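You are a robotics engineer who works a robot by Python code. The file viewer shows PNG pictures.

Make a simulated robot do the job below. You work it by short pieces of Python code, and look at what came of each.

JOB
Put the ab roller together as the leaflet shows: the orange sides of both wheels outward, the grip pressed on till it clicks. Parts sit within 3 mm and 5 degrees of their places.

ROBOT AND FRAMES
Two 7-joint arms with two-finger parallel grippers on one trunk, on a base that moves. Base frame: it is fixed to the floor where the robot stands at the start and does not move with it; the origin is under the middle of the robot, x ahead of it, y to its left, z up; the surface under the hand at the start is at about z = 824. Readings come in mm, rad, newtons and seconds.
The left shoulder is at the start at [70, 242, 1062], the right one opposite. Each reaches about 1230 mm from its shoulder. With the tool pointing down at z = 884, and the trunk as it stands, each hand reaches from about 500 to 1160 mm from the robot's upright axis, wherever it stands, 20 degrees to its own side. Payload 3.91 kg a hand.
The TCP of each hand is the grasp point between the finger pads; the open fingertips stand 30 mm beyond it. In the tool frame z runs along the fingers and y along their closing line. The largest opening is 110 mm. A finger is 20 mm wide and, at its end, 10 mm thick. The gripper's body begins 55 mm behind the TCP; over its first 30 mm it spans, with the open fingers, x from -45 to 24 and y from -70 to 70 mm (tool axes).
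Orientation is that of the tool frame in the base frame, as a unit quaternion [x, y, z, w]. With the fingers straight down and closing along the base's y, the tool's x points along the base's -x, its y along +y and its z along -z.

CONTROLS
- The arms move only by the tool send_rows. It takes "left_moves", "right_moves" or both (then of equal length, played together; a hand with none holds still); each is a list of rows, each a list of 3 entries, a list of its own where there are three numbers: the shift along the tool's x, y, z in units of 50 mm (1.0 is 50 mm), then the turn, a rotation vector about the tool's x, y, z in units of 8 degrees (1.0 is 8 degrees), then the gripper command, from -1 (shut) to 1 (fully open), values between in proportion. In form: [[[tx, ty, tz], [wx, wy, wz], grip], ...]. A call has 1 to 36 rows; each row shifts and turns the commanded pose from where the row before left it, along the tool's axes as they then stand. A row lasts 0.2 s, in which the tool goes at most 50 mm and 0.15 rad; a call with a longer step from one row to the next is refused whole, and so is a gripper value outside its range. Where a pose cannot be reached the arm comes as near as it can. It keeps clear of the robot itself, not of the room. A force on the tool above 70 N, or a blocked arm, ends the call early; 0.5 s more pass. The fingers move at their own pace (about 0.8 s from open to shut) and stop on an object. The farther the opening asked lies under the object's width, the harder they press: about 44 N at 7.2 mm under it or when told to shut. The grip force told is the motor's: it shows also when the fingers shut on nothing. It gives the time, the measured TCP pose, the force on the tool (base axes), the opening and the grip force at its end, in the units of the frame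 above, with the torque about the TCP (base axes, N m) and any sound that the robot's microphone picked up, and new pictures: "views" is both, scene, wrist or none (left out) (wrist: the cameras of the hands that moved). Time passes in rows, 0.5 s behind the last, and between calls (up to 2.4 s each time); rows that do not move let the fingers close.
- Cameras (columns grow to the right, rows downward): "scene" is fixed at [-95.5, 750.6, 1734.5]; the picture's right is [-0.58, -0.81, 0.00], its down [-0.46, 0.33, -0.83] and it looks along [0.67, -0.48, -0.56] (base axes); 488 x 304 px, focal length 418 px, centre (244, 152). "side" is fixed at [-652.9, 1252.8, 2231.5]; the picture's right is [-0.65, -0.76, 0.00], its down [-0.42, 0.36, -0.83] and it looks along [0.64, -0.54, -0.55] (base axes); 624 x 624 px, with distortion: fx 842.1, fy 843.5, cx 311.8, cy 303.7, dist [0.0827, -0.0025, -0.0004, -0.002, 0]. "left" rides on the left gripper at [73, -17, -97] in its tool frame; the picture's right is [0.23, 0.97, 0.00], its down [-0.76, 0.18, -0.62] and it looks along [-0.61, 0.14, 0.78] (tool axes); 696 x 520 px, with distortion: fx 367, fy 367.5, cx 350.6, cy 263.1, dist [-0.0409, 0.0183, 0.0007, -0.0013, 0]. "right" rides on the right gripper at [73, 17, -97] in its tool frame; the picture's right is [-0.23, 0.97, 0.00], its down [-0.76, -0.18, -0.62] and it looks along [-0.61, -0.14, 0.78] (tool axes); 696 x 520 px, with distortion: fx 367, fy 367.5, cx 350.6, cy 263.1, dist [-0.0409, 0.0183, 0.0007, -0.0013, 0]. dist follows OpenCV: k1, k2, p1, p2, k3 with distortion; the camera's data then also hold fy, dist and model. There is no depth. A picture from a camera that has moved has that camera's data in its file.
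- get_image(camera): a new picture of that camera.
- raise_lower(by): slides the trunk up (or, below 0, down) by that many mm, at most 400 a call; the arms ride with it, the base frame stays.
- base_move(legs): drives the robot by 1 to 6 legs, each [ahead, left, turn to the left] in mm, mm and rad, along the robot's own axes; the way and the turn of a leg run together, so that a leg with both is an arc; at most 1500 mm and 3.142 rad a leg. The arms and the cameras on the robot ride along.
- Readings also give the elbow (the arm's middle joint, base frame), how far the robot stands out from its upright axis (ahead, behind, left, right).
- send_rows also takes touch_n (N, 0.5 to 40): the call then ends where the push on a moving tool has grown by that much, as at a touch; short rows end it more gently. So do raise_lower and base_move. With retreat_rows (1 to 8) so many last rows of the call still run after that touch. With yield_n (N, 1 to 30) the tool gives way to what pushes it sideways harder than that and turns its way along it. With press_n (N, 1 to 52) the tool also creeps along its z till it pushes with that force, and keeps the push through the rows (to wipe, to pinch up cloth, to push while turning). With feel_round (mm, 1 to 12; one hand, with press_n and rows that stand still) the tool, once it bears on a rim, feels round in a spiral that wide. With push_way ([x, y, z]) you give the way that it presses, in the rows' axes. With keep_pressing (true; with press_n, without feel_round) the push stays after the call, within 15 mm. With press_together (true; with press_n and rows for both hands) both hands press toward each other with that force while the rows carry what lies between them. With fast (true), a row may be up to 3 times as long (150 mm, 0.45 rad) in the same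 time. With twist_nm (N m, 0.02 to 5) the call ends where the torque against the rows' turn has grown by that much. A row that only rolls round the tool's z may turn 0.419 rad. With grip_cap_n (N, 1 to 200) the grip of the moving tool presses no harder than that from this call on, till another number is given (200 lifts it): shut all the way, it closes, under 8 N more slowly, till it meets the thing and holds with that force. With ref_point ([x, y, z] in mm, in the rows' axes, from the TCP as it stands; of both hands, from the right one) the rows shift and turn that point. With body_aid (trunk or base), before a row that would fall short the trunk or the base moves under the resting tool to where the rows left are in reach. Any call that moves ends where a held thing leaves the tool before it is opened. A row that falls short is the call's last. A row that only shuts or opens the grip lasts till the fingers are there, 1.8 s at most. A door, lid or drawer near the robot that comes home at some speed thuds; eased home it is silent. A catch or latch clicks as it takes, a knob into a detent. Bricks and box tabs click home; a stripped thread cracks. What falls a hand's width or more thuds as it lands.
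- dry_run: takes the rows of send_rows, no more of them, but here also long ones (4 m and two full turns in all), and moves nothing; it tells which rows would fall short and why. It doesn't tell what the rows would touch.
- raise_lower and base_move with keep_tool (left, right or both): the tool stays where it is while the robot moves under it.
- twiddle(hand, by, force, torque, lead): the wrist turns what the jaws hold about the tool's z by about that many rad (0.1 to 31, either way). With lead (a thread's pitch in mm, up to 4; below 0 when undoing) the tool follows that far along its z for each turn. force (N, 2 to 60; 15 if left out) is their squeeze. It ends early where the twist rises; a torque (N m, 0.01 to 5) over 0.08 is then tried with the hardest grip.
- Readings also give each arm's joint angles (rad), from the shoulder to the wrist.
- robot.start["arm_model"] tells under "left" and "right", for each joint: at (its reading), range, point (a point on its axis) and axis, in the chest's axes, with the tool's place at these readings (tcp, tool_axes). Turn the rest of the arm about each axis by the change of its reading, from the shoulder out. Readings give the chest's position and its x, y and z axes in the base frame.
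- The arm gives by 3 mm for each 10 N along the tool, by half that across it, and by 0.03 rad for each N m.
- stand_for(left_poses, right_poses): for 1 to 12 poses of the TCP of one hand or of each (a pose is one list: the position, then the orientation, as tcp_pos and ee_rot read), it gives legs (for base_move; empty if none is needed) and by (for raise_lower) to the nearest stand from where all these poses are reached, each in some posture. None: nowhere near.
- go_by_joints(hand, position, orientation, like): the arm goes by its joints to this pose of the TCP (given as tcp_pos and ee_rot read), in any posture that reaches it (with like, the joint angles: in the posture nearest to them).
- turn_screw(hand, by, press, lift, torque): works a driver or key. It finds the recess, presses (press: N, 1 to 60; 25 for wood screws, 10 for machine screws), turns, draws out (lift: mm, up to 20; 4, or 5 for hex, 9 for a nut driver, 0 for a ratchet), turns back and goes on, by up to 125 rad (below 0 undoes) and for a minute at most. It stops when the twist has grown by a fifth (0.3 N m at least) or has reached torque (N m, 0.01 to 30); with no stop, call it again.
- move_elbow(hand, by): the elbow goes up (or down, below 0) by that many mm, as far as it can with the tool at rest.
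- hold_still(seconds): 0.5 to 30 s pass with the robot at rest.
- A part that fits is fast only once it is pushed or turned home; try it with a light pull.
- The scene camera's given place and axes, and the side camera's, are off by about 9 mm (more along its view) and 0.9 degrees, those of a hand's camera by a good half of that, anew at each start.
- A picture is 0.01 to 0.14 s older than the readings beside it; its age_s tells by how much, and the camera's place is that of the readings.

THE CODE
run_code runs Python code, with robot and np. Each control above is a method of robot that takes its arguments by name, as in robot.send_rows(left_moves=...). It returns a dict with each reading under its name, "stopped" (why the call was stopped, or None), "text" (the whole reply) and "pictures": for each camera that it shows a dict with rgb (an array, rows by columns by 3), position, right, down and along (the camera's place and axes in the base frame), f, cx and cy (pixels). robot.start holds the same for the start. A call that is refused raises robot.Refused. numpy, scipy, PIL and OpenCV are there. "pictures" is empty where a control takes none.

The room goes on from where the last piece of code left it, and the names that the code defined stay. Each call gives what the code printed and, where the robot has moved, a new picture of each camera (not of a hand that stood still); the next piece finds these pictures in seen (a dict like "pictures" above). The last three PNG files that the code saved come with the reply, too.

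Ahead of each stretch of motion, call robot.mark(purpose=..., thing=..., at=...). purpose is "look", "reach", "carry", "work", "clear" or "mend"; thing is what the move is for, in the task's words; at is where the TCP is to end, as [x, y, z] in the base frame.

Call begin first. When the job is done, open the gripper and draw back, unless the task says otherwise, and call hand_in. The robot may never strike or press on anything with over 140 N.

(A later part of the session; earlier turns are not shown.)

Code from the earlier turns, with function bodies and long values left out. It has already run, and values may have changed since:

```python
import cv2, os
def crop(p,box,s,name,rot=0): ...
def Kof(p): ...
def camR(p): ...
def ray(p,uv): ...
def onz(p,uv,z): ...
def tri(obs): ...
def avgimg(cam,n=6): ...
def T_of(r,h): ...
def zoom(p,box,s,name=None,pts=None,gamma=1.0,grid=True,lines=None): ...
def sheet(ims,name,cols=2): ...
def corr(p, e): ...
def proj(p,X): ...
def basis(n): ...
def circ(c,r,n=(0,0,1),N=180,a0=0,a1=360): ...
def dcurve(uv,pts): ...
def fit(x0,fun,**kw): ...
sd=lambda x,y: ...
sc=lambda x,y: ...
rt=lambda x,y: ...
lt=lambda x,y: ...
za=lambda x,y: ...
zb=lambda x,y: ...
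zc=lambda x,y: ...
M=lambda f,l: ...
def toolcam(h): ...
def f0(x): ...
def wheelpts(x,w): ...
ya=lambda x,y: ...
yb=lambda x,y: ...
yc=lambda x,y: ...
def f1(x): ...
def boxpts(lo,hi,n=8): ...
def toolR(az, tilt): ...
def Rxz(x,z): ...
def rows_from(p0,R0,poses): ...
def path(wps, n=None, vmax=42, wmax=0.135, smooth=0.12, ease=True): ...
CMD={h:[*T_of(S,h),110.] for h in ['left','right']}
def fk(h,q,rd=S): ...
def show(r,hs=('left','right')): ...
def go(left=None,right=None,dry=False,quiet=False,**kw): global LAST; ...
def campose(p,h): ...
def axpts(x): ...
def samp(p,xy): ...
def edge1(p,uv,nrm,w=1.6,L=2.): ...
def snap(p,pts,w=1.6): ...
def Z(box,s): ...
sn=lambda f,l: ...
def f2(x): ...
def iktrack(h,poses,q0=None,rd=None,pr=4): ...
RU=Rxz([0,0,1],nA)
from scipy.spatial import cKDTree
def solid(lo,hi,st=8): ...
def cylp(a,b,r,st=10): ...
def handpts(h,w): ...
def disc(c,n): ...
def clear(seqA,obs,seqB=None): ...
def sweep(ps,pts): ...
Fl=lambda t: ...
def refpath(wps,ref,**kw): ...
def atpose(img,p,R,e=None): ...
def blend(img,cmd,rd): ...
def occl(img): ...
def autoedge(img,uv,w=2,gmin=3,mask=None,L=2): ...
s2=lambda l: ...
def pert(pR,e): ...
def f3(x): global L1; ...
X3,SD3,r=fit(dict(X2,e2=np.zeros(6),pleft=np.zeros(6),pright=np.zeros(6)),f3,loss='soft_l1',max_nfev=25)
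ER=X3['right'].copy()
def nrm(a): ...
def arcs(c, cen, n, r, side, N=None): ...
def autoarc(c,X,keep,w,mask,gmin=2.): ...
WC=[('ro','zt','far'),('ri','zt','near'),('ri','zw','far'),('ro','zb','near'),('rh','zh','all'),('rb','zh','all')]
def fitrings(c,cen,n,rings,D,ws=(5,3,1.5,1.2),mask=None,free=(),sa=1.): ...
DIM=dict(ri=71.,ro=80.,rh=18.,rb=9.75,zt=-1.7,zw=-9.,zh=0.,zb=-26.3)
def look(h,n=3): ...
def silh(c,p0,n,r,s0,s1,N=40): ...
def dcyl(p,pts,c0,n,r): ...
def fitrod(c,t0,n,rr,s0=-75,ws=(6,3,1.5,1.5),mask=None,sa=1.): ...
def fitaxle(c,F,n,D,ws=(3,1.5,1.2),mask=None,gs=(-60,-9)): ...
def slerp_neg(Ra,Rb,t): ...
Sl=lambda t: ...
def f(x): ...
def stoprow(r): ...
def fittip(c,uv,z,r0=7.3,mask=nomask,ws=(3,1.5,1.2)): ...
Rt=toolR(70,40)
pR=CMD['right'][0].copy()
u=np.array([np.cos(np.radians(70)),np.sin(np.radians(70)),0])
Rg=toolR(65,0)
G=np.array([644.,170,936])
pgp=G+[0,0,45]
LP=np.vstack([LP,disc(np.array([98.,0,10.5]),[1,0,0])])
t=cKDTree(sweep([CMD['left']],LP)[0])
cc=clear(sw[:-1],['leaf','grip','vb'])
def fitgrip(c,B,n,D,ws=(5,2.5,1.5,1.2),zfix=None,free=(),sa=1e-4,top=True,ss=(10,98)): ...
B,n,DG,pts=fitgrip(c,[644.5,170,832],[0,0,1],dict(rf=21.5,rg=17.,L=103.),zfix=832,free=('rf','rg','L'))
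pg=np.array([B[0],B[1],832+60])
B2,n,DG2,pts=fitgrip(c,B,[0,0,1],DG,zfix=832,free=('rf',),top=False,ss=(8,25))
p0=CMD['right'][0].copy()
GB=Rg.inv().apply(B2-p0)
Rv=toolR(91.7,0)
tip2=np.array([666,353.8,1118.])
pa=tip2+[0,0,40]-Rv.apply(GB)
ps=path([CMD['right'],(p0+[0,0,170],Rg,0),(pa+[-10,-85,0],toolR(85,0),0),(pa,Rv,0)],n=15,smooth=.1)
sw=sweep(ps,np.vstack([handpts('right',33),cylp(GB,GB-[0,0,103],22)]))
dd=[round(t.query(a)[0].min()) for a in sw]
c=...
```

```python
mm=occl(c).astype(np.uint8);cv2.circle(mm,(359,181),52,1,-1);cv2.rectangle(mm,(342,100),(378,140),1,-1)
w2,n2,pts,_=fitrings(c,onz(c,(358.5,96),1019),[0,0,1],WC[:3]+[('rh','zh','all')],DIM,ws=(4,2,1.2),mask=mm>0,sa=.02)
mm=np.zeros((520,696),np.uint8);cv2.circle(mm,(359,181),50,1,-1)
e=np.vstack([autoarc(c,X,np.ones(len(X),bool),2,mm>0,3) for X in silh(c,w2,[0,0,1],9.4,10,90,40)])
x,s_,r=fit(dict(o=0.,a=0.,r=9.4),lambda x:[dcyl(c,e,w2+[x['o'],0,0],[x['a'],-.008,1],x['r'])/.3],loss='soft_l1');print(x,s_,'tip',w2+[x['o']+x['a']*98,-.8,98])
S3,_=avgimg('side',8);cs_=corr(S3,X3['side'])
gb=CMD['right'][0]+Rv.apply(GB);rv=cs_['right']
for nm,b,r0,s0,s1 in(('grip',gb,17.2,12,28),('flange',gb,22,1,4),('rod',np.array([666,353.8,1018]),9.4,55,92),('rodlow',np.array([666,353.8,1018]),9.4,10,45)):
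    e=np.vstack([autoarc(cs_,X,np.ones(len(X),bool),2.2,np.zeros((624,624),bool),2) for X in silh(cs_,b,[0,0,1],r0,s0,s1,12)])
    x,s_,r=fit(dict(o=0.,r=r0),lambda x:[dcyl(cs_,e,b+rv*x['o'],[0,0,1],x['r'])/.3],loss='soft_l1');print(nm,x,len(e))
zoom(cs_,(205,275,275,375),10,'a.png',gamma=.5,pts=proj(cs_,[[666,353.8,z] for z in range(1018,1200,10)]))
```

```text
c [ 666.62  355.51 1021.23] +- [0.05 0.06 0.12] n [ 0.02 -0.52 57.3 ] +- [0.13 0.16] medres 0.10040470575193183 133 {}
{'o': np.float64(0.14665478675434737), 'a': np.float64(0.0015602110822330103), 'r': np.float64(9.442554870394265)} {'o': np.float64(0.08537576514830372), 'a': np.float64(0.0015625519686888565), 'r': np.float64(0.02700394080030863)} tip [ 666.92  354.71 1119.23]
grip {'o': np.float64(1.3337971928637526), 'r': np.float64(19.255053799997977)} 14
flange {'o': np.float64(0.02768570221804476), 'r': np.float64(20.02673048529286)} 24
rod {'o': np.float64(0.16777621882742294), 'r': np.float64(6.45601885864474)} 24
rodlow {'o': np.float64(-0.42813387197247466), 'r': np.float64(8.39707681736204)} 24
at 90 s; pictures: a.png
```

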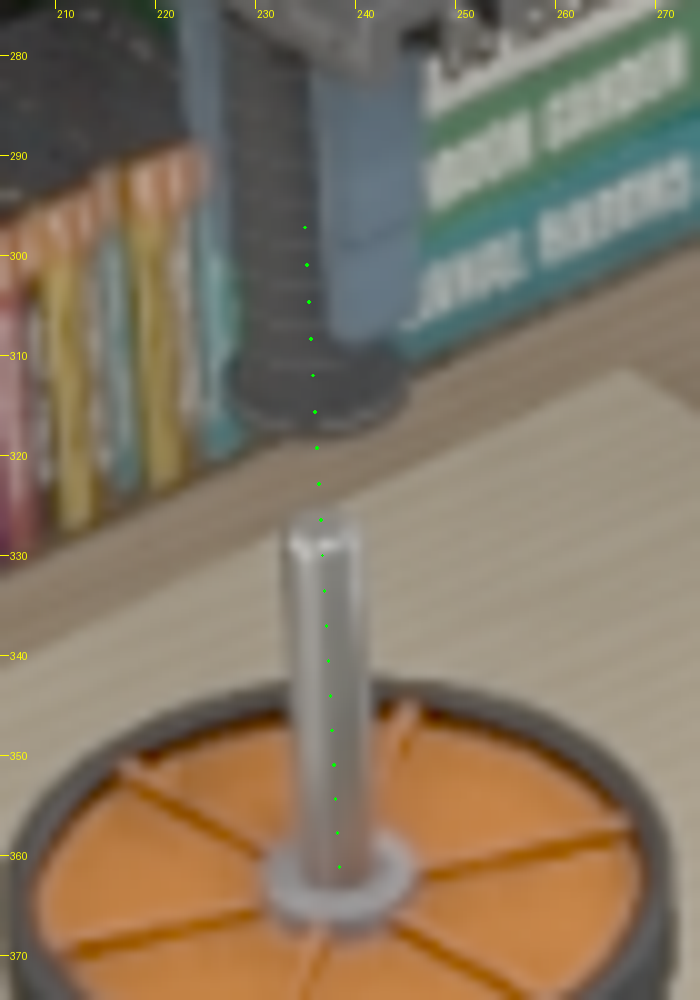

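```python
offG=Rv.apply(GB)
zs=[1145,1130,1123,1119.5,1116,1112,1105,1090,1070,1050,1038,1032,1028,1025,1022,1020]
wp=[np.array([666.6,np.interp(z,[1020,1110],[355.2,354.3]),z]) for z in zs]
r=go(right=[(w-offG,Rv,0) for w in wp],touch_n=5)
k=stoprow(r);print(k)
if k: CMD['right'][0]=wp[k-1]-offG
c=look('right',3)
print('grip bottom z',r['right_tcp_pos'][2]-60)
```

```text
t 92.4 stopped: stopped in row 7 (right hand): the force on the tool changed by as much as was asked; the commanded pose now lies on the row's line, as far along as the tool got
left p [667.  365.6 904.9] dp [2.  0.6 3. ] dR [-0.4   0.17  0.2 ] F [0.2, -0.3, -4.9] T [-0.01, 0.0, 0.01] w 33.3 43.5
   q [0.281, 0.983, -0.166, 1.871, 2.513, -1.199, 1.887] elbow [190.1, 691.4, 779.4]
right p [ 667.1  354.4 1176.1] dp [ 0.33 -0.07 96.1 ] dR [-0.08  0.24 -0.4 ] F [0.1, -0.4, -1.4] T [-0.02, 0.02, -0.03] w 32.9 43.5
   q [2.128, -0.134, -1.672, 1.246, -0.995, 1.587, -0.234] elbow [523.0, -135.3, 1341.2]
    ["right joints allow a turn about the tool's z of: [2.793, -2.793]", "stopped in row 7 (right hand): the force on the tool changed by as much as was asked; the commanded pose now lies on the row's line, as far along as the tool got"] [8.2, 4.8, 1064.6]
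7
right campose-cmd [ 0.71 -0.01 11.68] [-0.16  0.28 -0.55]
grip bottom z 1116.1
at 92 s; pictures: scene, right, left, side
```

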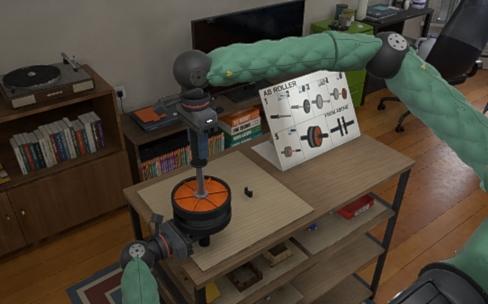

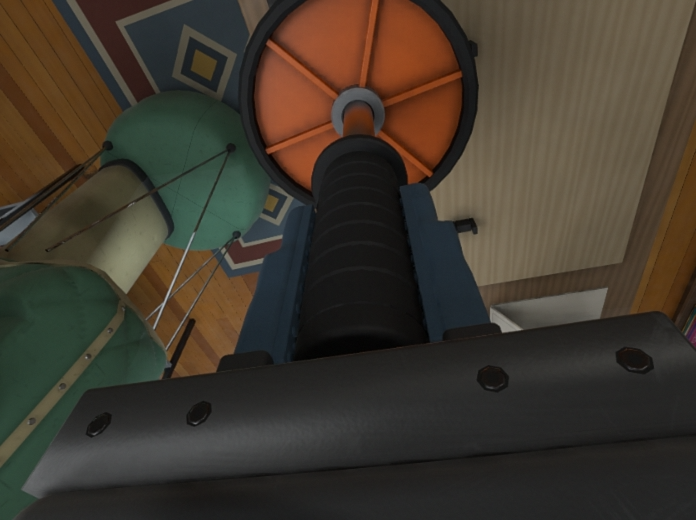

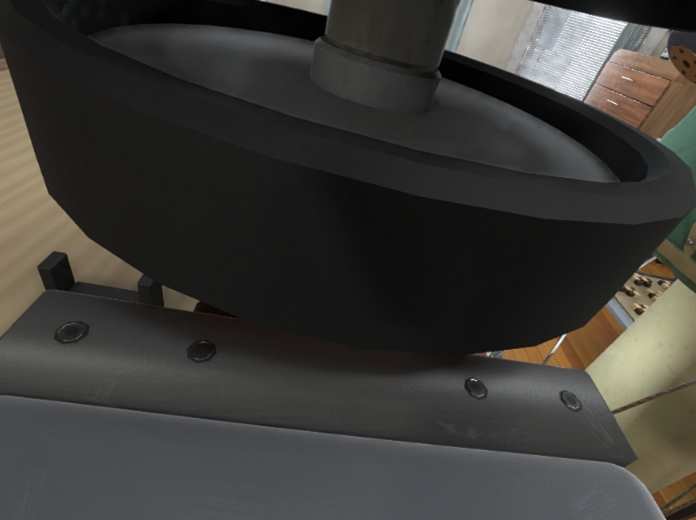

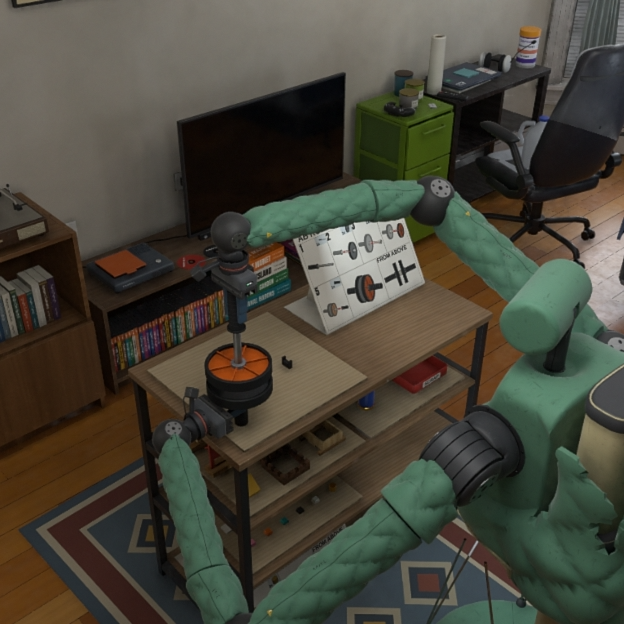

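```python
CMD['right'][0]=np.array([666.6,354.3,1116.5])-offG
c=look('right',8);gb=CMD['right'][0]+offG
mm=occl(c).astype(np.uint8);cv2.circle(mm,(359,181),52,1,-1);cv2.rectangle(mm,(340,112),(379,140),1,-1)
w2,n2,pts,_=fitrings(c,onz(c,(358.5,113),1019),[0,0,1],WC[:3]+[('rh','zh','all')],DIM,ws=(4,2,1.2),mask=mm>0,sa=.02)
mm=np.zeros((520,696),np.uint8);cv2.circle(mm,(359,181),50,1,-1)
e=np.vstack([autoarc(c,X,np.ones(len(X),bool),2,mm>0,3) for X in silh(c,w2,[0,0,1],9.4,10,50,30)])
x,s_,r=fit(dict(o=0.,a=0.,r=9.4),lambda x:[dcyl(c,e,w2+[x['o'],0,0],[x['a'],-.008,1],x['r'])/.3,x['o']/.3],loss='soft_l1');print(x,s_,'tip',w2+[x['o']+x['a']*98,-.8,98])
# flange of the held grip: whole visible outline
mk=occl(c)
X=circ(gb+[0,0,1],21.9,N=160);ef=autoarc(c,X,proj(c,X)[:,1]<197,2,mk,4)
def f(x):
    B=x['B'];d0=dcurve(proj(c,circ(B+[0,0,.7],x['r'])),ef);d1=dcurve(proj(c,circ(B+[0,0,5],x['r'])),ef)
    sg=np.sign(dcurve(proj(c,circ(B,x['r'])),[(359,100)])[0])
    return [np.minimum(sg*d0,sg*d1)/.25,(B[2]-gb[2])/.01]
x,s_,r=fit(dict(B=gb,r=22.),f,loss='soft_l1');print(x,s_,np.median(abs(r.fun))*.25)
zoom(c,(290,70,430,220),8,'a.png',gamma=.6,pts=np.vstack([e,ef,pts]))
S3,_=avgimg('side',8);cs_=corr(S3,X3['side']);S4,_=avgimg('scene',8);cs2=corr(S4,X3['scene'])
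ln=[[666,353.8,z] for z in range(1018,1200,10)]
sheet([zoom(cs_,(217,305,257,375),14,gamma=.5,pts=proj(cs_,ln)),zoom(cs2,(180,135,220,205),14,gamma=.5,pts=proj(cs2,ln))],'b.png')
```

```text
right campose-cmd [0.71 0.04 0.18] [-0.16  0.28 -0.55]
c [ 666.11  354.92 1019.63] +- [0.05 0.06 0.11] n [ 0.27 -0.22 57.3 ] +- [0.11 0.15] medres 0.11233734854202229 138 {}
{'o': np.float64(-0.37095507355931867), 'a': np.float64(0.023511865521982915), 'r': np.float64(9.56793495881458)} {'o': np.float64(0.14708007558052394), 'a': np.float64(0.005581536108160247), 'r': np.float64(0.03903564349102612)} tip [ 668.05  354.12 1117.63]
{'B': array([ 666.61,  354.38, 1116.5 ]), 'r': np.float64(21.85158648334759)} {'B': array([0.02, 0.04, 0.01]), 'r': np.float64(0.028063104983728347)} 0.0690125579135111
at 92 s; pictures: a.png, b.png
```

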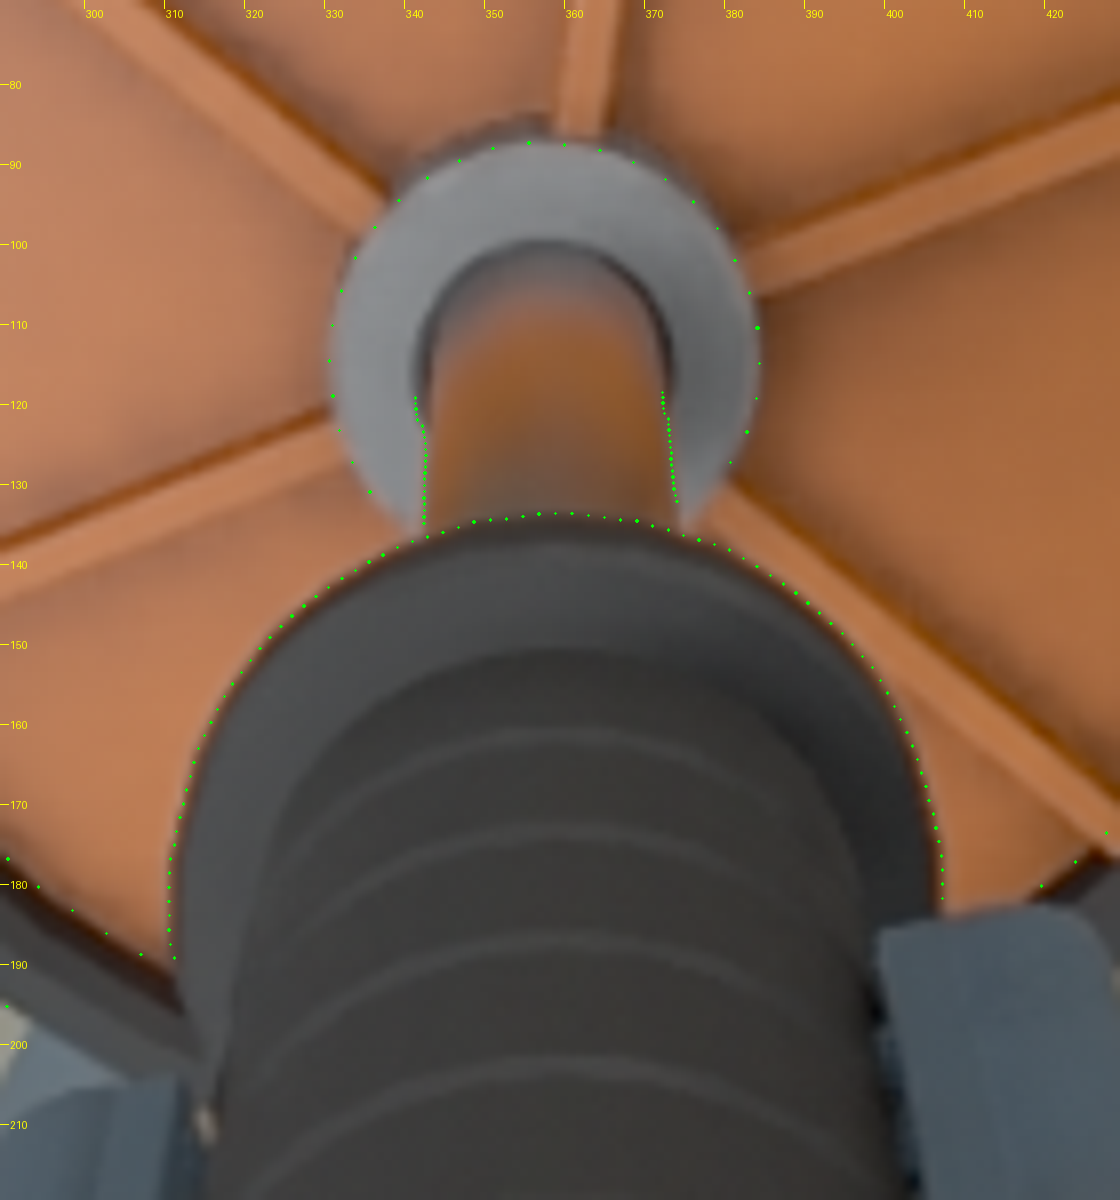

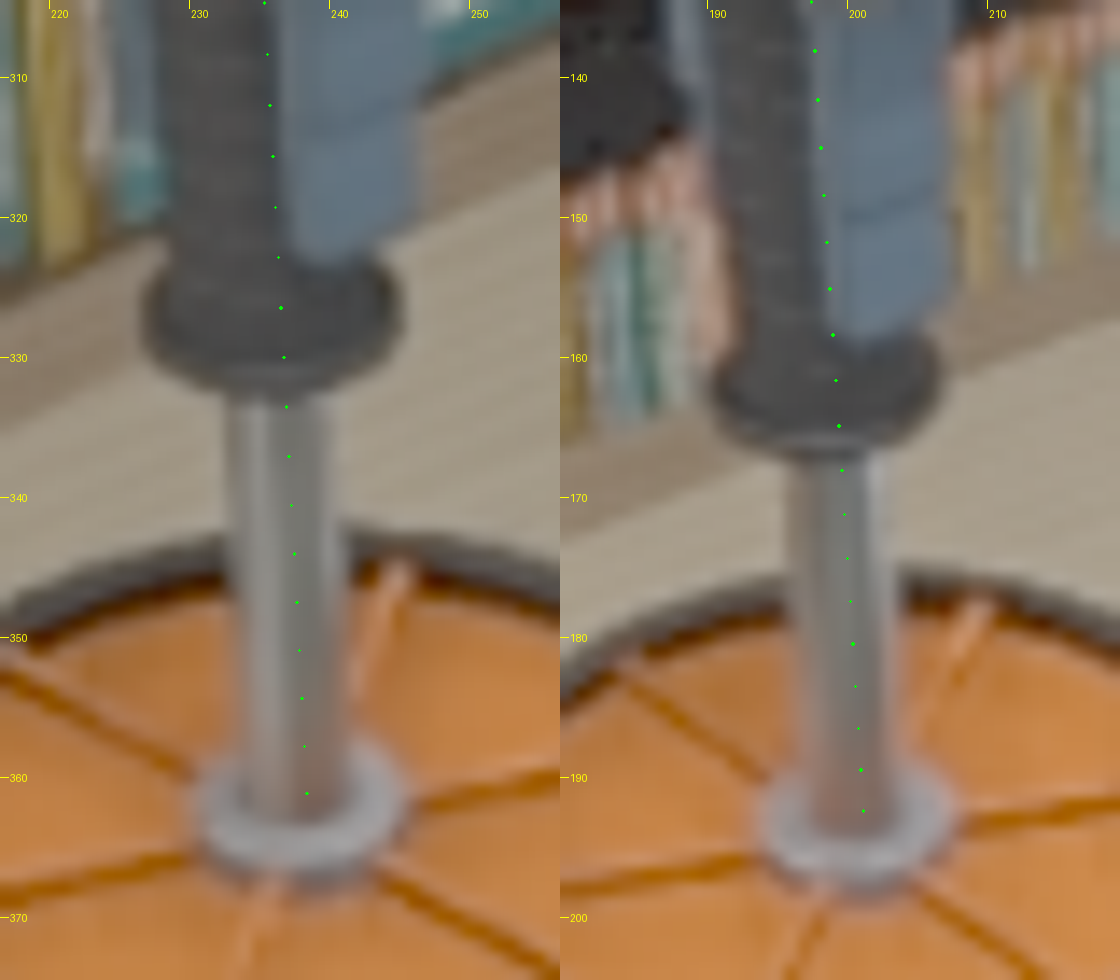

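```python
zs=[1117.5,1117.3,1115.5,1113.5,1111,1107,1100,1085,1065,1050,1038,1032,1028,1025,1022,1020]
wp=[np.array([666.2,np.interp(z,[1020,1105],[354.3,353.3]),z]) for z in zs]
r=go(right=[(w-offG,Rv,0) for w in wp],touch_n=7)
k=stoprow(r);print(k)
if k: CMD['right'][0]=wp[k-1]-offG;CMD['right'][0][2]=r['right_tcp_pos'][2]
c=look('right',3)
print('grip bottom z',r['right_tcp_pos'][2]-60)
```

```text
t 98.1 stopped: stopped in row 16 (right hand): the force on the tool changed by as much as was asked; the commanded pose now lies on the row's line, as far along as the tool got
left p [667.  365.1 905. ] dp [2.  0.1 3.1] dR [-0.35  0.22  0.25] F [0.6, -0.4, -5.1] T [0.13, 0.12, 0.05] w 33.3 43.9
   q [0.281, 0.983, -0.166, 1.873, 2.513, -1.197, 1.887] elbow [190.1, 691.4, 779.4]
right p [ 667.5  353.5 1082. ] dp [ 1.13 -0.07  2.  ] dR [ 0.08  0.24 -0.4 ] F [-1.0, 1.0, -1.2] T [0.04, 0.03, -0.01] w 32.9 44.0
   q [2.044, -0.122, -1.724, 1.344, -1.065, 1.482, -0.185] elbow [549.2, -144.4, 1297.1]
    ["right joints allow a turn about the tool's z of: [2.967, -2.793]", 'heard: snap', "stopped in row 16 (right hand): the force on the tool changed by as much as was asked; the commanded pose now lies on the row's line, as far along as the tool got"] [8.5, 4.8, 1064.6]
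16
right campose-cmd [ 0.46 -1.29  1.25] [-0.05  0.35 -0.5 ]
grip bottom z 1022.0
at 98 s; pictures: scene, right, left, side
```

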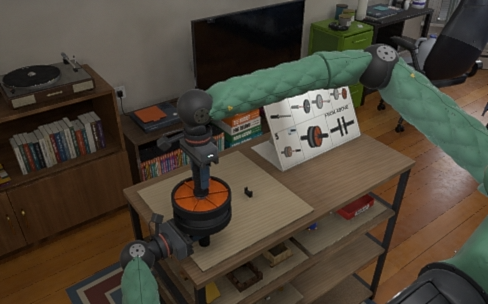

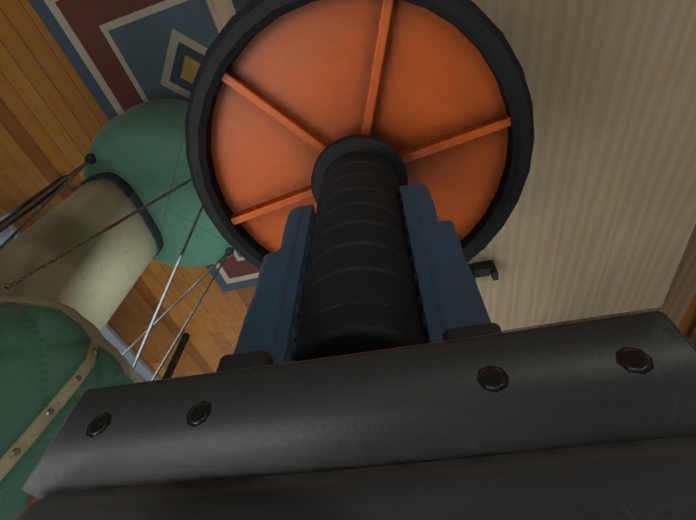

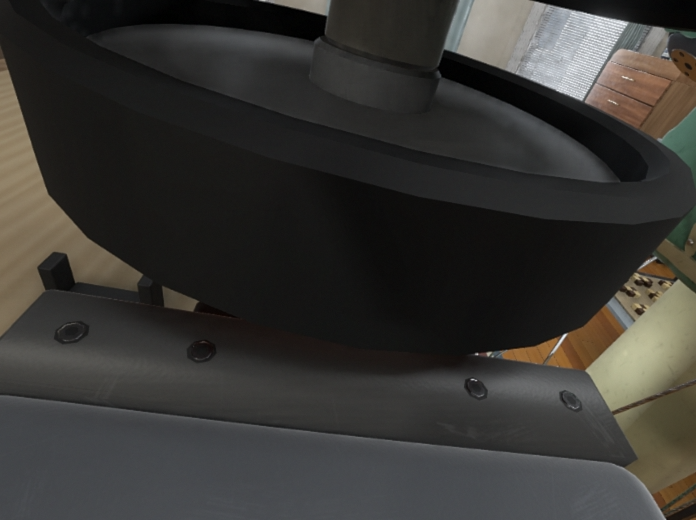

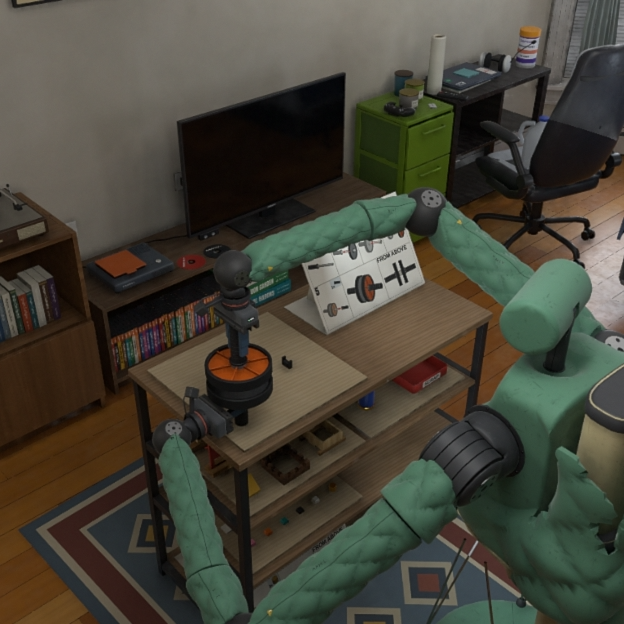

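```python
def gap(c):
    gb=CMD['right'][0]+CMD['right'][1].apply(GB);up=CMD['right'][1].apply([0,0,-1])
    mm=occl(c).astype(np.uint8);cv2.circle(mm,(359,181),54,1,-1);cv2.rectangle(mm,(295,181),(430,380),1,-1)
    w,n,pts,_=fitrings(c,gb-2*up,up,WC[:3],DIM,ws=(4,2,1.2),mask=mm>0,sa=.02)
    X=circ(gb+up*.7,21.85,up,N=160);ef=autoarc(c,X,proj(c,X)[:,1]<150,2,occl(c),4)
    print('gap',(gb-w)@up,'flange shift px',np.median(dcurve(proj(c,X),ef)));return w
gap(c)
p0=CMD['right'][0].copy()
robot.mark(purpose='work',thing='grip, pressed home and tried with a light pull',at=p0.tolist())
r=go(right=[(p0,Rv,0)]*6,press_n=25)
c=look('right',3);gap(c)
```

```text
c [ 665.88  353.79 1019.26] +- [0.05 0.09 0.06] n [ 0.22 -0.57 57.3 ] +- [0.08 0.18] medres 0.1592165295999216 113 {}
gap 2.7455942284050248 flange shift px -0.19995626040657682
t 99.7 stopped: None
left p [667.3 363.7 904.6] dp [ 2.3 -1.3  2.7] dR [-0.4   0.05  0.31] F [1.9, -1.0, -5.0] T [0.06, 0.04, 0.03] w 33.3 44.0
   q [0.283, 0.981, -0.168, 1.869, 2.512, -1.199, 1.885] elbow [192.1, 687.9, 778.6]
right p [ 667.   353.4 1081.8] dp [ 0.63 -0.17 -0.2 ] dR [ 0.16  0.16 -0.4 ] F [-2.8, -0.4, 23.4] T [-0.06, 0.12, 0.0] w 32.9 44.1
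   q [2.042, -0.124, -1.724, 1.34, -1.066, 1.482, -0.185] elbow [548.1, -140.5, 1300.6]
    ["right joints allow a turn about the tool's z of: [2.967, -2.793]"] [7.1, 3.7, 1064.6]
right campose-cmd [0.84 0.08 1.57] [-0.    0.26 -0.48]
c [ 665.85  353.81 1019.29] +- [0.05 0.1  0.06] n [ 0.19 -0.54 57.3 ] +- [0.08 0.18] medres 0.14510739938246087 113 {}
gap 2.715970290473137 flange shift px -0.0999800283202581
at 100 s; pictures: scene, left, side
```

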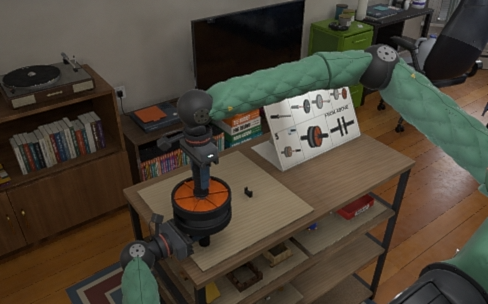

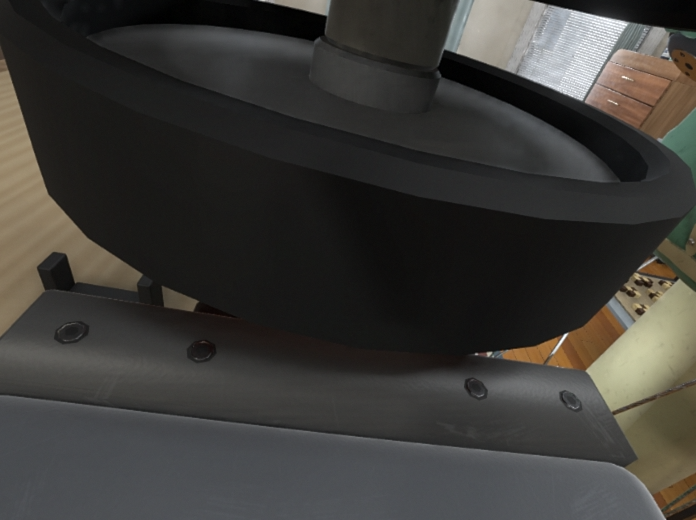

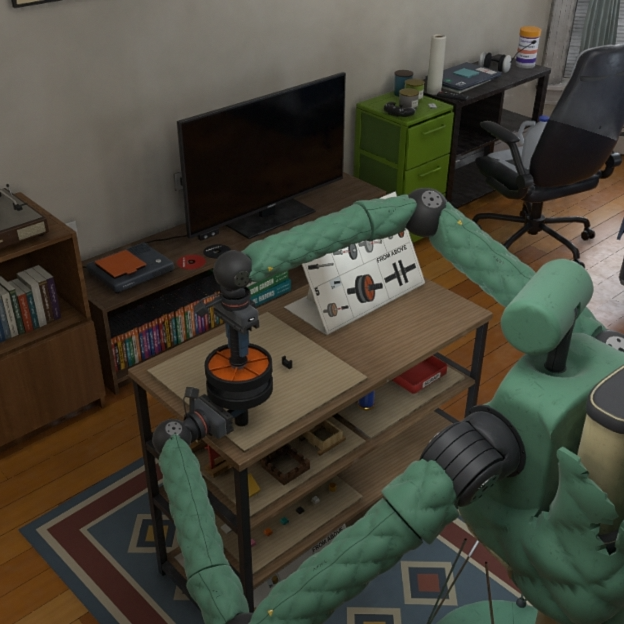

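```python
r=go(right=[(p0+[0,0,d],Rv,0) for d in (1,2,3,4,4,4)])
c=look('right',3);gap(c);cl=look('left',2)
```

```text
t 100.9 stopped: None
left p [667.4 363.9 904.6] dp [ 2.4 -1.1  2.7] dR [-0.52  0.16  0.31] F [1.3, 1.1, -6.8] T [-0.02, 0.11, -0.03] w 33.3 43.6
   q [0.281, 0.981, -0.166, 1.871, 2.513, -1.199, 1.885] elbow [192.1, 687.9, 778.6]
right p [ 667.2  353.9 1081.9] dp [ 0.83  0.33 -4.1 ] dR [-0.    0.32 -0.4 ] F [-1.6, -1.2, 13.7] T [-0.05, 0.09, 0.01] w 32.9 43.8
   q [2.042, -0.126, -1.723, 1.34, -1.068, 1.484, -0.185] elbow [548.1, -140.5, 1300.6]
    ["right joints allow a turn about the tool's z of: [2.967, -2.793]"] [7.2, 4.7, 1065.0]
right campose-cmd [ 1.06 -1.01 -3.21] [-0.16  0.3  -0.41]
c [ 665.86  353.79 1023.29] +- [0.05 0.09 0.06] n [ 0.22 -0.56 57.3 ] +- [0.08 0.18] medres 0.18148303416711953 115 {}
gap 2.7136721577202247 flange shift px -0.19995768149826998
left campose-cmd [-0.8  -1.66  1.66] [-0.43  0.09  0.2 ]
at 101 s; pictures: scene, side
```

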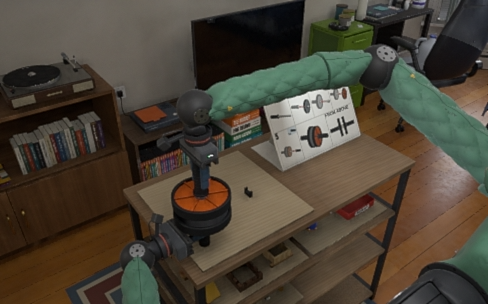

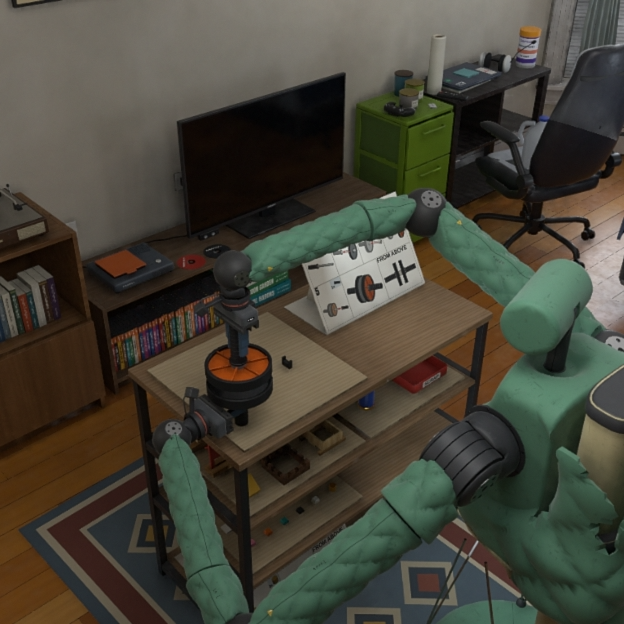

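```python
CMD['right'][0]=p0+[0,0,-5]
r=go(right=[(p0+[0,0,d],Rv,0) for d in (-2,1,3,4.5,4.5,4.5,4.5)])
c=look('right',3);gap(c);cl=look('left',2)
```

```text
t 102.5 stopped: None
left p [667.4 364.8 906.5] dp [ 2.4 -0.2  4.6] dR [-0.58  0.22  0.25] F [1.7, 0.1, 0.3] T [0.0, 0.15, 0.04] w 33.3 44.0
   q [0.281, 0.981, -0.164, 1.873, 2.515, -1.196, 1.887] elbow [192.9, 688.4, 778.0]
right p [ 667.   353.2 1083.6] dp [ 0.63 -0.37 -2.9 ] dR [-0.08  0.24 -0.4 ] F [0.0, 0.1, -6.4] T [-0.06, 0.02, 0.0] w 32.9 43.8
   q [2.044, -0.126, -1.721, 1.339, -1.066, 1.487, -0.183] elbow [547.4, -139.3, 1298.6]
    ["right joints allow a turn about the tool's z of: [2.967, -2.793]"] [8.1, 5.5, 1065.3]
right campose-cmd [ 0.9  -0.57 -2.24] [-0.27  0.41 -0.48]
c [ 665.88  353.8  1023.78] +- [0.05 0.09 0.06] n [ 0.24 -0.58 57.3 ] +- [0.08 0.18] medres 0.18567894578222202 117 {}
gap 2.718448296547194 flange shift px -0.19995727627062765
left campose-cmd [ 0.22 -1.33  2.58] [-0.5   0.12  0.18]
at 103 s; pictures: scene, side
```

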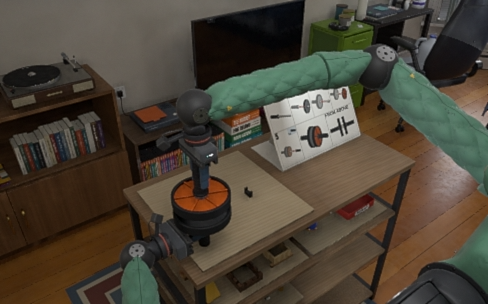

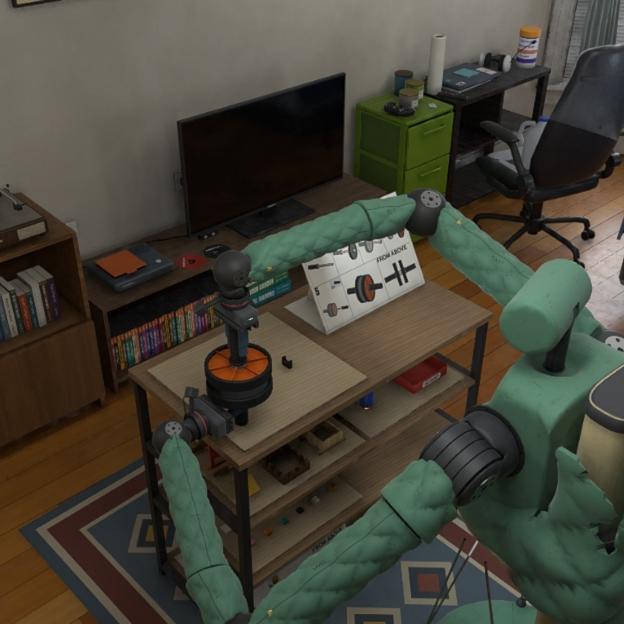

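```python
CMD['left'][0]=CMD['left'][0]+[1,0,3]
pL=CMD['left'][0].copy();pR=CMD['right'][0].copy()
pl3=[(pL,RU,70)]+path([(pL,RU,70),(pL+[-3,115,0],RU,70),(pL+[-5,190,40],RU,70)],n=7)
CEN=GB+[0,0,42]
Rl=toolR(72,90);cE=np.array([790,235,912.]);c0=pR+Rv.apply(CEN)
pp=refpath([(c0,Rv,0),(c0+[10,-10,45],toolR(90,8),0),(cE+[-30,25,85],toolR(77,65),0),(cE+[0,0,35],Rl,0),(cE+[0,0,12],Rl,0)],CEN,n=20,smooth=.1)
RO=np.vstack([disc(CEN+[0,0,25],[0,0,1]),disc(CEN-[0,0,25],[0,0,1]),cylp(CEN-[0,0,145],CEN+[0,0,145],18)])
sw=sweep(pp,np.vstack([handpts('right',33),RO]))
print(clear(sw,['leaf','vb'],sweep([pl3[-1]]*99,handpts('left',70))),[round(a[:,2].min()) for a in sw])
iktrack('right',pp)
robot.mark(purpose='clear',thing='axle (left hand lets go)',at=pl3[-1][0].tolist())
r=go(left=pl3)
go(right=pp,dry=True)
```

```text
{'leaf': (86, 19), 'vb': (36, 6), 'other': (96, 0)} [849, 866, 873, 879, 880, 881, 883, 886, 890, 895, 901, 908, 909, 903, 895, 886, 876, 866, 855, 845]
0 [ 2.04 -0.11 -1.71  1.33 -1.06  1.48 -0.2 ] err 0.0 elbow [ 547. -143. 1300.]
4 [ 1.99  0.12 -1.64  1.53 -1.12  1.21 -0.14] err 0.0 elbow [ 564. -264. 1282.]
8 [ 1.87  0.34 -1.62  1.73 -1.27  0.85 -0.06] err 0.0 elbow [ 569. -382. 1217.]
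12 [ 1.72  0.5  -1.62  1.86 -1.45  0.47 -0.  ] err 0.0 elbow [ 555. -468. 1133.]
16 [ 1.4   0.59 -1.49  1.9  -1.88  0.16  0.16] err 0.001 elbow [ 533. -508.  986.]
19 [ 1.23  0.59 -1.42  1.88 -1.98  0.05  0.13] err 0.0 elbow [ 515. -508.  911.]
t 105.0 stopped: None
left p [660.4 553.9 944.3] dp [-0.6 -1.1 -0.6] dR [-0.63  0.28  0.19] F [-0.4, -0.7, 0.2] T [0.02, -0.01, -0.03] w 70.5 0.1
   q [0.234, 1.014, 0.101, 1.623, 2.583, -1.546, 1.916] elbow [171.3, 704.3, 793.6]
right p [ 667.1  353.4 1083.4] dp [ 0.73 -0.17 -3.1 ] dR [-0.08  0.24 -0.4 ] F [0.7, 0.3, -7.3] T [0.02, 0.02, 0.01] w 32.9 43.7
   q [2.044, -0.124, -1.721, 1.34, -1.068, 1.485, -0.185] elbow [544.1, -137.6, 1298.7]
    ["left joints allow a turn about the tool's z of: [5.236, -1.222]"] [7.6, 4.1, 1064.4]
DRY {'right_moves': 20} every row is in reach
at 105 s; pictures: scene, left, side
```

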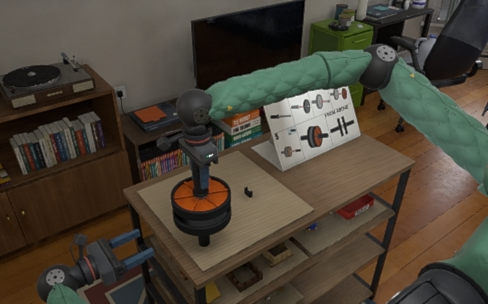

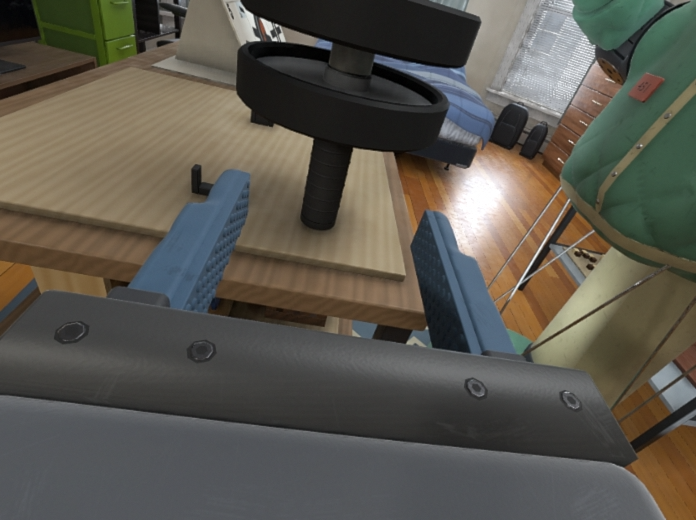

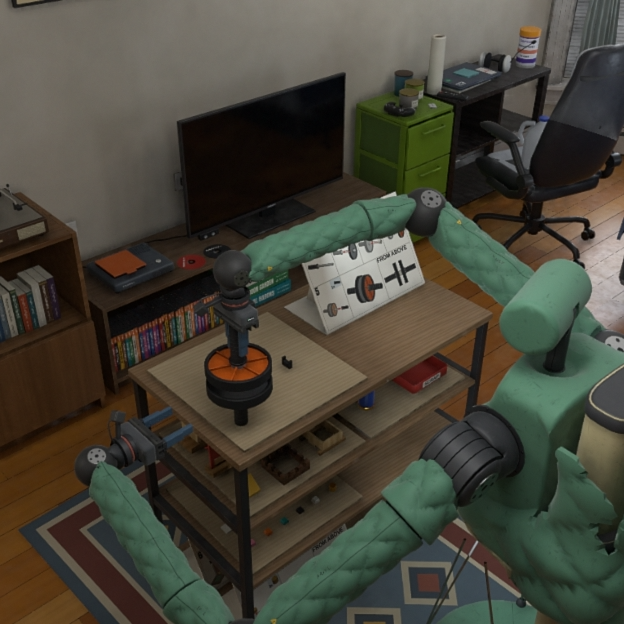

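```python
opts={}
for az_,x_ in((88,760),(96,735)):
    Rl=toolR(az_,90);cE=np.array([x_,240,912.])
    pp=refpath([(c0,Rv,0),(c0+[5,-10,45],toolR(91.7,8),0),(cE+[-20,25,85],toolR(az_,65),0),(cE+[0,0,35],Rl,0),(cE+[0,0,14],Rl,0)],CEN,n=20,smooth=.1)
    sw=sweep(pp,np.vstack([handpts('right',33),RO]))
    print(az_,clear(sw,['leaf','vb'],sweep([pl3[-1]]*99,handpts('left',70))),min(round(a[:,2].min()) for a in sw))
    iktrack('right',pp+[(pp[-1][0]-[0,0,14],Rl,0)]);opts[az_]=(pp,Rl,cE)
    go(right=pp,dry=True)
cl=look('left',4)
zoom(cl,(220,0,500,240),4.5,'a.png',gamma=.45)
```

```text
88 {'leaf': (56, 19), 'vb': (44, 19), 'other': (97, 0)} 847
0 [ 2.04 -0.11 -1.71  1.33 -1.06  1.48 -0.21] err 0.0 elbow [ 546. -143. 1299.]
4 [ 1.97  0.11 -1.62  1.52 -1.1   1.23 -0.2 ] err 0.0 elbow [ 567. -263. 1274.]
8 [ 1.82  0.33 -1.56  1.69 -1.17  0.91 -0.24] err 0.0 elbow [ 576. -378. 1193.]
12 [ 1.59  0.48 -1.46  1.79 -1.18  0.63 -0.4 ] err 0.0 elbow [ 564. -459. 1077.]
16 [ 1.2   0.53 -1.22  1.8  -1.04  0.49 -0.8 ] err 0.0 elbow [ 526. -482.  900.]
20 [ 0.98  0.49 -1.08  1.75 -0.95  0.52 -1.05] err 0.0 elbow [ 488. -465.  803.]
DRY {'right_moves': 20} every row is in reach
96 {'leaf': (38, 19), 'vb': (40, 19), 'other': (97, 0)} 847
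0 [ 2.04 -0.11 -1.71  1.33 -1.06  1.48 -0.21] err 0.0 elbow [ 546. -143. 1299.]
4 [ 1.97  0.11 -1.61  1.51 -1.09  1.24 -0.23] err 0.0 elbow [ 569. -263. 1270.]
8 [ 1.79  0.32 -1.53  1.68 -1.12  0.96 -0.33] err 0.0 elbow [ 580. -375. 1180.]
12 [ 1.54  0.47 -1.39  1.76 -1.06  0.74 -0.57] err 0.0 elbow [ 568. -451. 1052.]
16 [ 1.17  0.5  -1.17  1.76 -0.91  0.65 -0.95] err 0.0 elbow [ 526. -469.  884.]
20 [ 0.98  0.47 -1.06  1.71 -0.83  0.67 -1.15] err 0.0 elbow [ 493. -455.  802.]
DRY {'right_moves': 20} every row is in reach
left campose-cmd [-2.15 -1.41 -1.1 ] [-0.48  0.3   0.14]
at 105 s; pictures: scene, side, a.png
```

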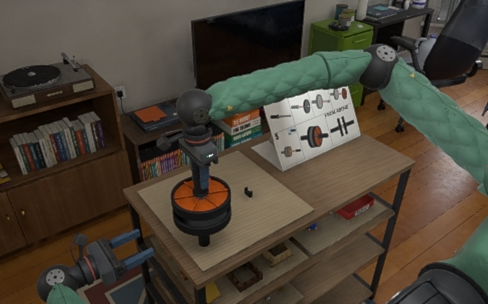

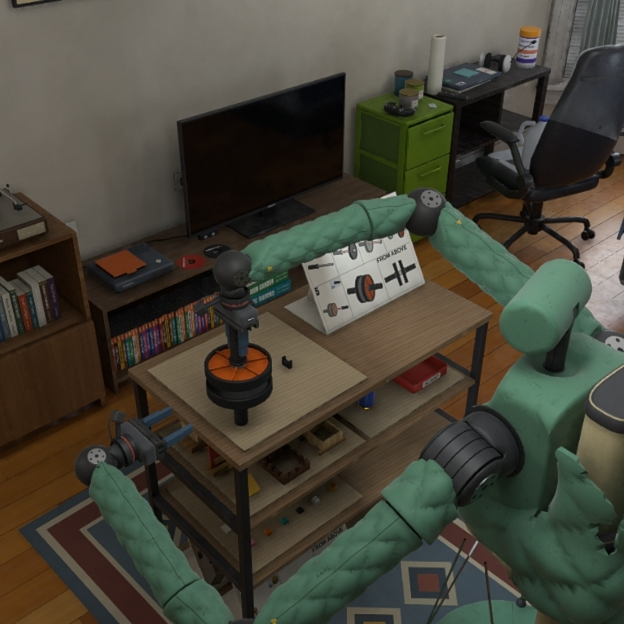

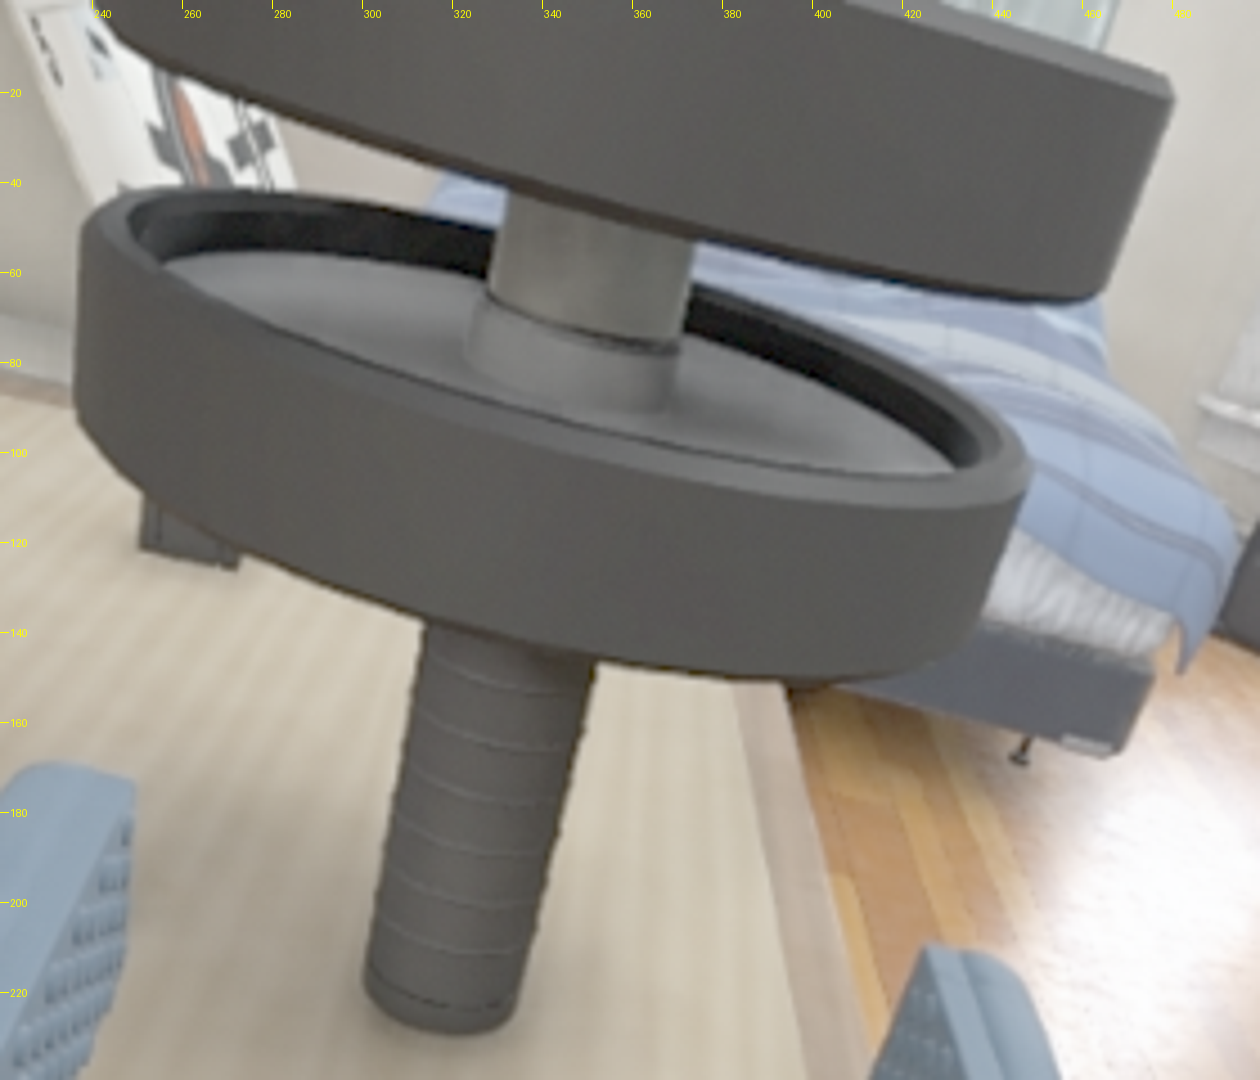

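```python
for az_,x_ in((62,795),(54,800)):
    Rl=toolR(az_,90);cE=np.array([x_,232,912.])
    pp=refpath([(c0,Rv,0),(c0+[10,-10,48],toolR(84,6),0),(cE+[-30,25,85],toolR(az_,62),0),(cE+[0,0,35],Rl,0),(cE+[0,0,14],Rl,0)],CEN,n=20,smooth=.1)
    sw=sweep(pp,np.vstack([handpts('right',33),RO]))
    print(az_,clear(sw,['leaf','vb'],sweep([pl3[-1]]*99,handpts('left',70))),min(round(a[:,2].min()) for a in sw))
    iktrack('right',pp+[(pp[-1][0]-[0,0,14],Rl,0)],pr=2);opts[az_]=(pp,Rl,cE)
    go(right=pp+[(pp[-1][0]-[0,0,14],Rl,0)],dry=True)
```

```text
62 {'leaf': (105, 19), 'vb': (28, 6), 'other': (97, 0)} 847
0 [ 2.04 -0.12 -1.71  1.32 -1.06  1.49 -0.19] err 0.0 elbow [ 545. -140. 1300.]
2 [ 2.06 -0.03 -1.69  1.39 -1.07  1.39 -0.09] err 0.0 elbow [ 547. -187. 1310.]
4 [ 2.04  0.09 -1.68  1.52 -1.13  1.21  0.02] err 0.0 elbow [ 553. -250. 1305.]
6 [ 2.02  0.2  -1.69  1.66 -1.24  1.01  0.13] err 0.0 elbow [ 555. -312. 1290.]
8 [ 1.99  0.3  -1.72  1.78 -1.4   0.82  0.26] err 0.0 elbow [ 552. -367. 1271.]
10 [ 1.94  0.39 -1.74  1.88 -1.63  0.64  0.47] err 0.0 elbow [ 549. -413. 1245.]
12 [ 1.81  0.48 -1.69  1.95 -1.99  0.54  0.72] err 0.0 elbow [ 552. -455. 1179.]
14 [ 1.58  0.54 -1.56  2.   -2.35  0.5   0.86] err 0.0 elbow [ 551. -487. 1070.]
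16 [ 1.32  0.57 -1.4   2.   -2.65  0.41  0.9 ] err 0.0 elbow [ 531. -500.  950.]
18 [ 1.1   0.55 -1.26  1.96 -2.83  0.3   0.89] err 0.0 elbow [ 501. -494.  856.]
20 [ 1.06  0.55 -1.26  1.95 -2.86  0.28  0.88] err 0.0 elbow [ 493. -493.  837.]
DRY {'right_moves': 21} every row is in reach
54 {'leaf': (126, 19), 'vb': (26, 6), 'other': (97, 0)} 847
0 [ 2.04 -0.12 -1.71  1.32 -1.06  1.49 -0.19] err 0.0 elbow [ 545. -140. 1300.]
2 [ 2.06 -0.03 -1.69  1.4  -1.07  1.38 -0.07] err 0.0 elbow [ 547. -188. 1312.]
4 [ 2.05  0.09 -1.69  1.53 -1.15  1.2   0.05] err 0.0 elbow [ 550. -249. 1311.]
6 [ 2.04  0.19 -1.71  1.67 -1.27  1.01  0.2 ] err 0.0 elbow [ 550. -307. 1302.]
8 [ 2.03  0.29 -1.75  1.79 -1.46  0.81  0.4 ] err 0.0 elbow [ 546. -357. 1291.]
10 [ 1.99  0.37 -1.77  1.9  -1.76  0.67  0.68] err 0.0 elbow [ 545. -399. 1266.]
12 [ 1.84  0.44 -1.71  1.98 -2.16  0.66  0.97] err 0.0 elbow [ 555. -439. 1194.]
14 [ 1.62  0.51 -1.59  2.04 -2.54  0.66  1.13] err 0.0 elbow [ 559. -470. 1088.]
16 [ 1.32  0.54 -1.41  2.04 -2.86  0.6   1.12] err 0.0 elbow [ 539. -485.  950.]
18 [ 0.91  0.46 -1.06  2.01 -2.86  0.52  0.73] err 0.0 elbow [ 474. -450.  770.]
20 [ 0.85  0.44 -1.04  2.   -2.86  0.49  0.68] err 0.0 elbow [ 458. -445.  745.]
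DRY {'right_moves': 21} every row is in reach
at 105 s; pictures: scene, side
```

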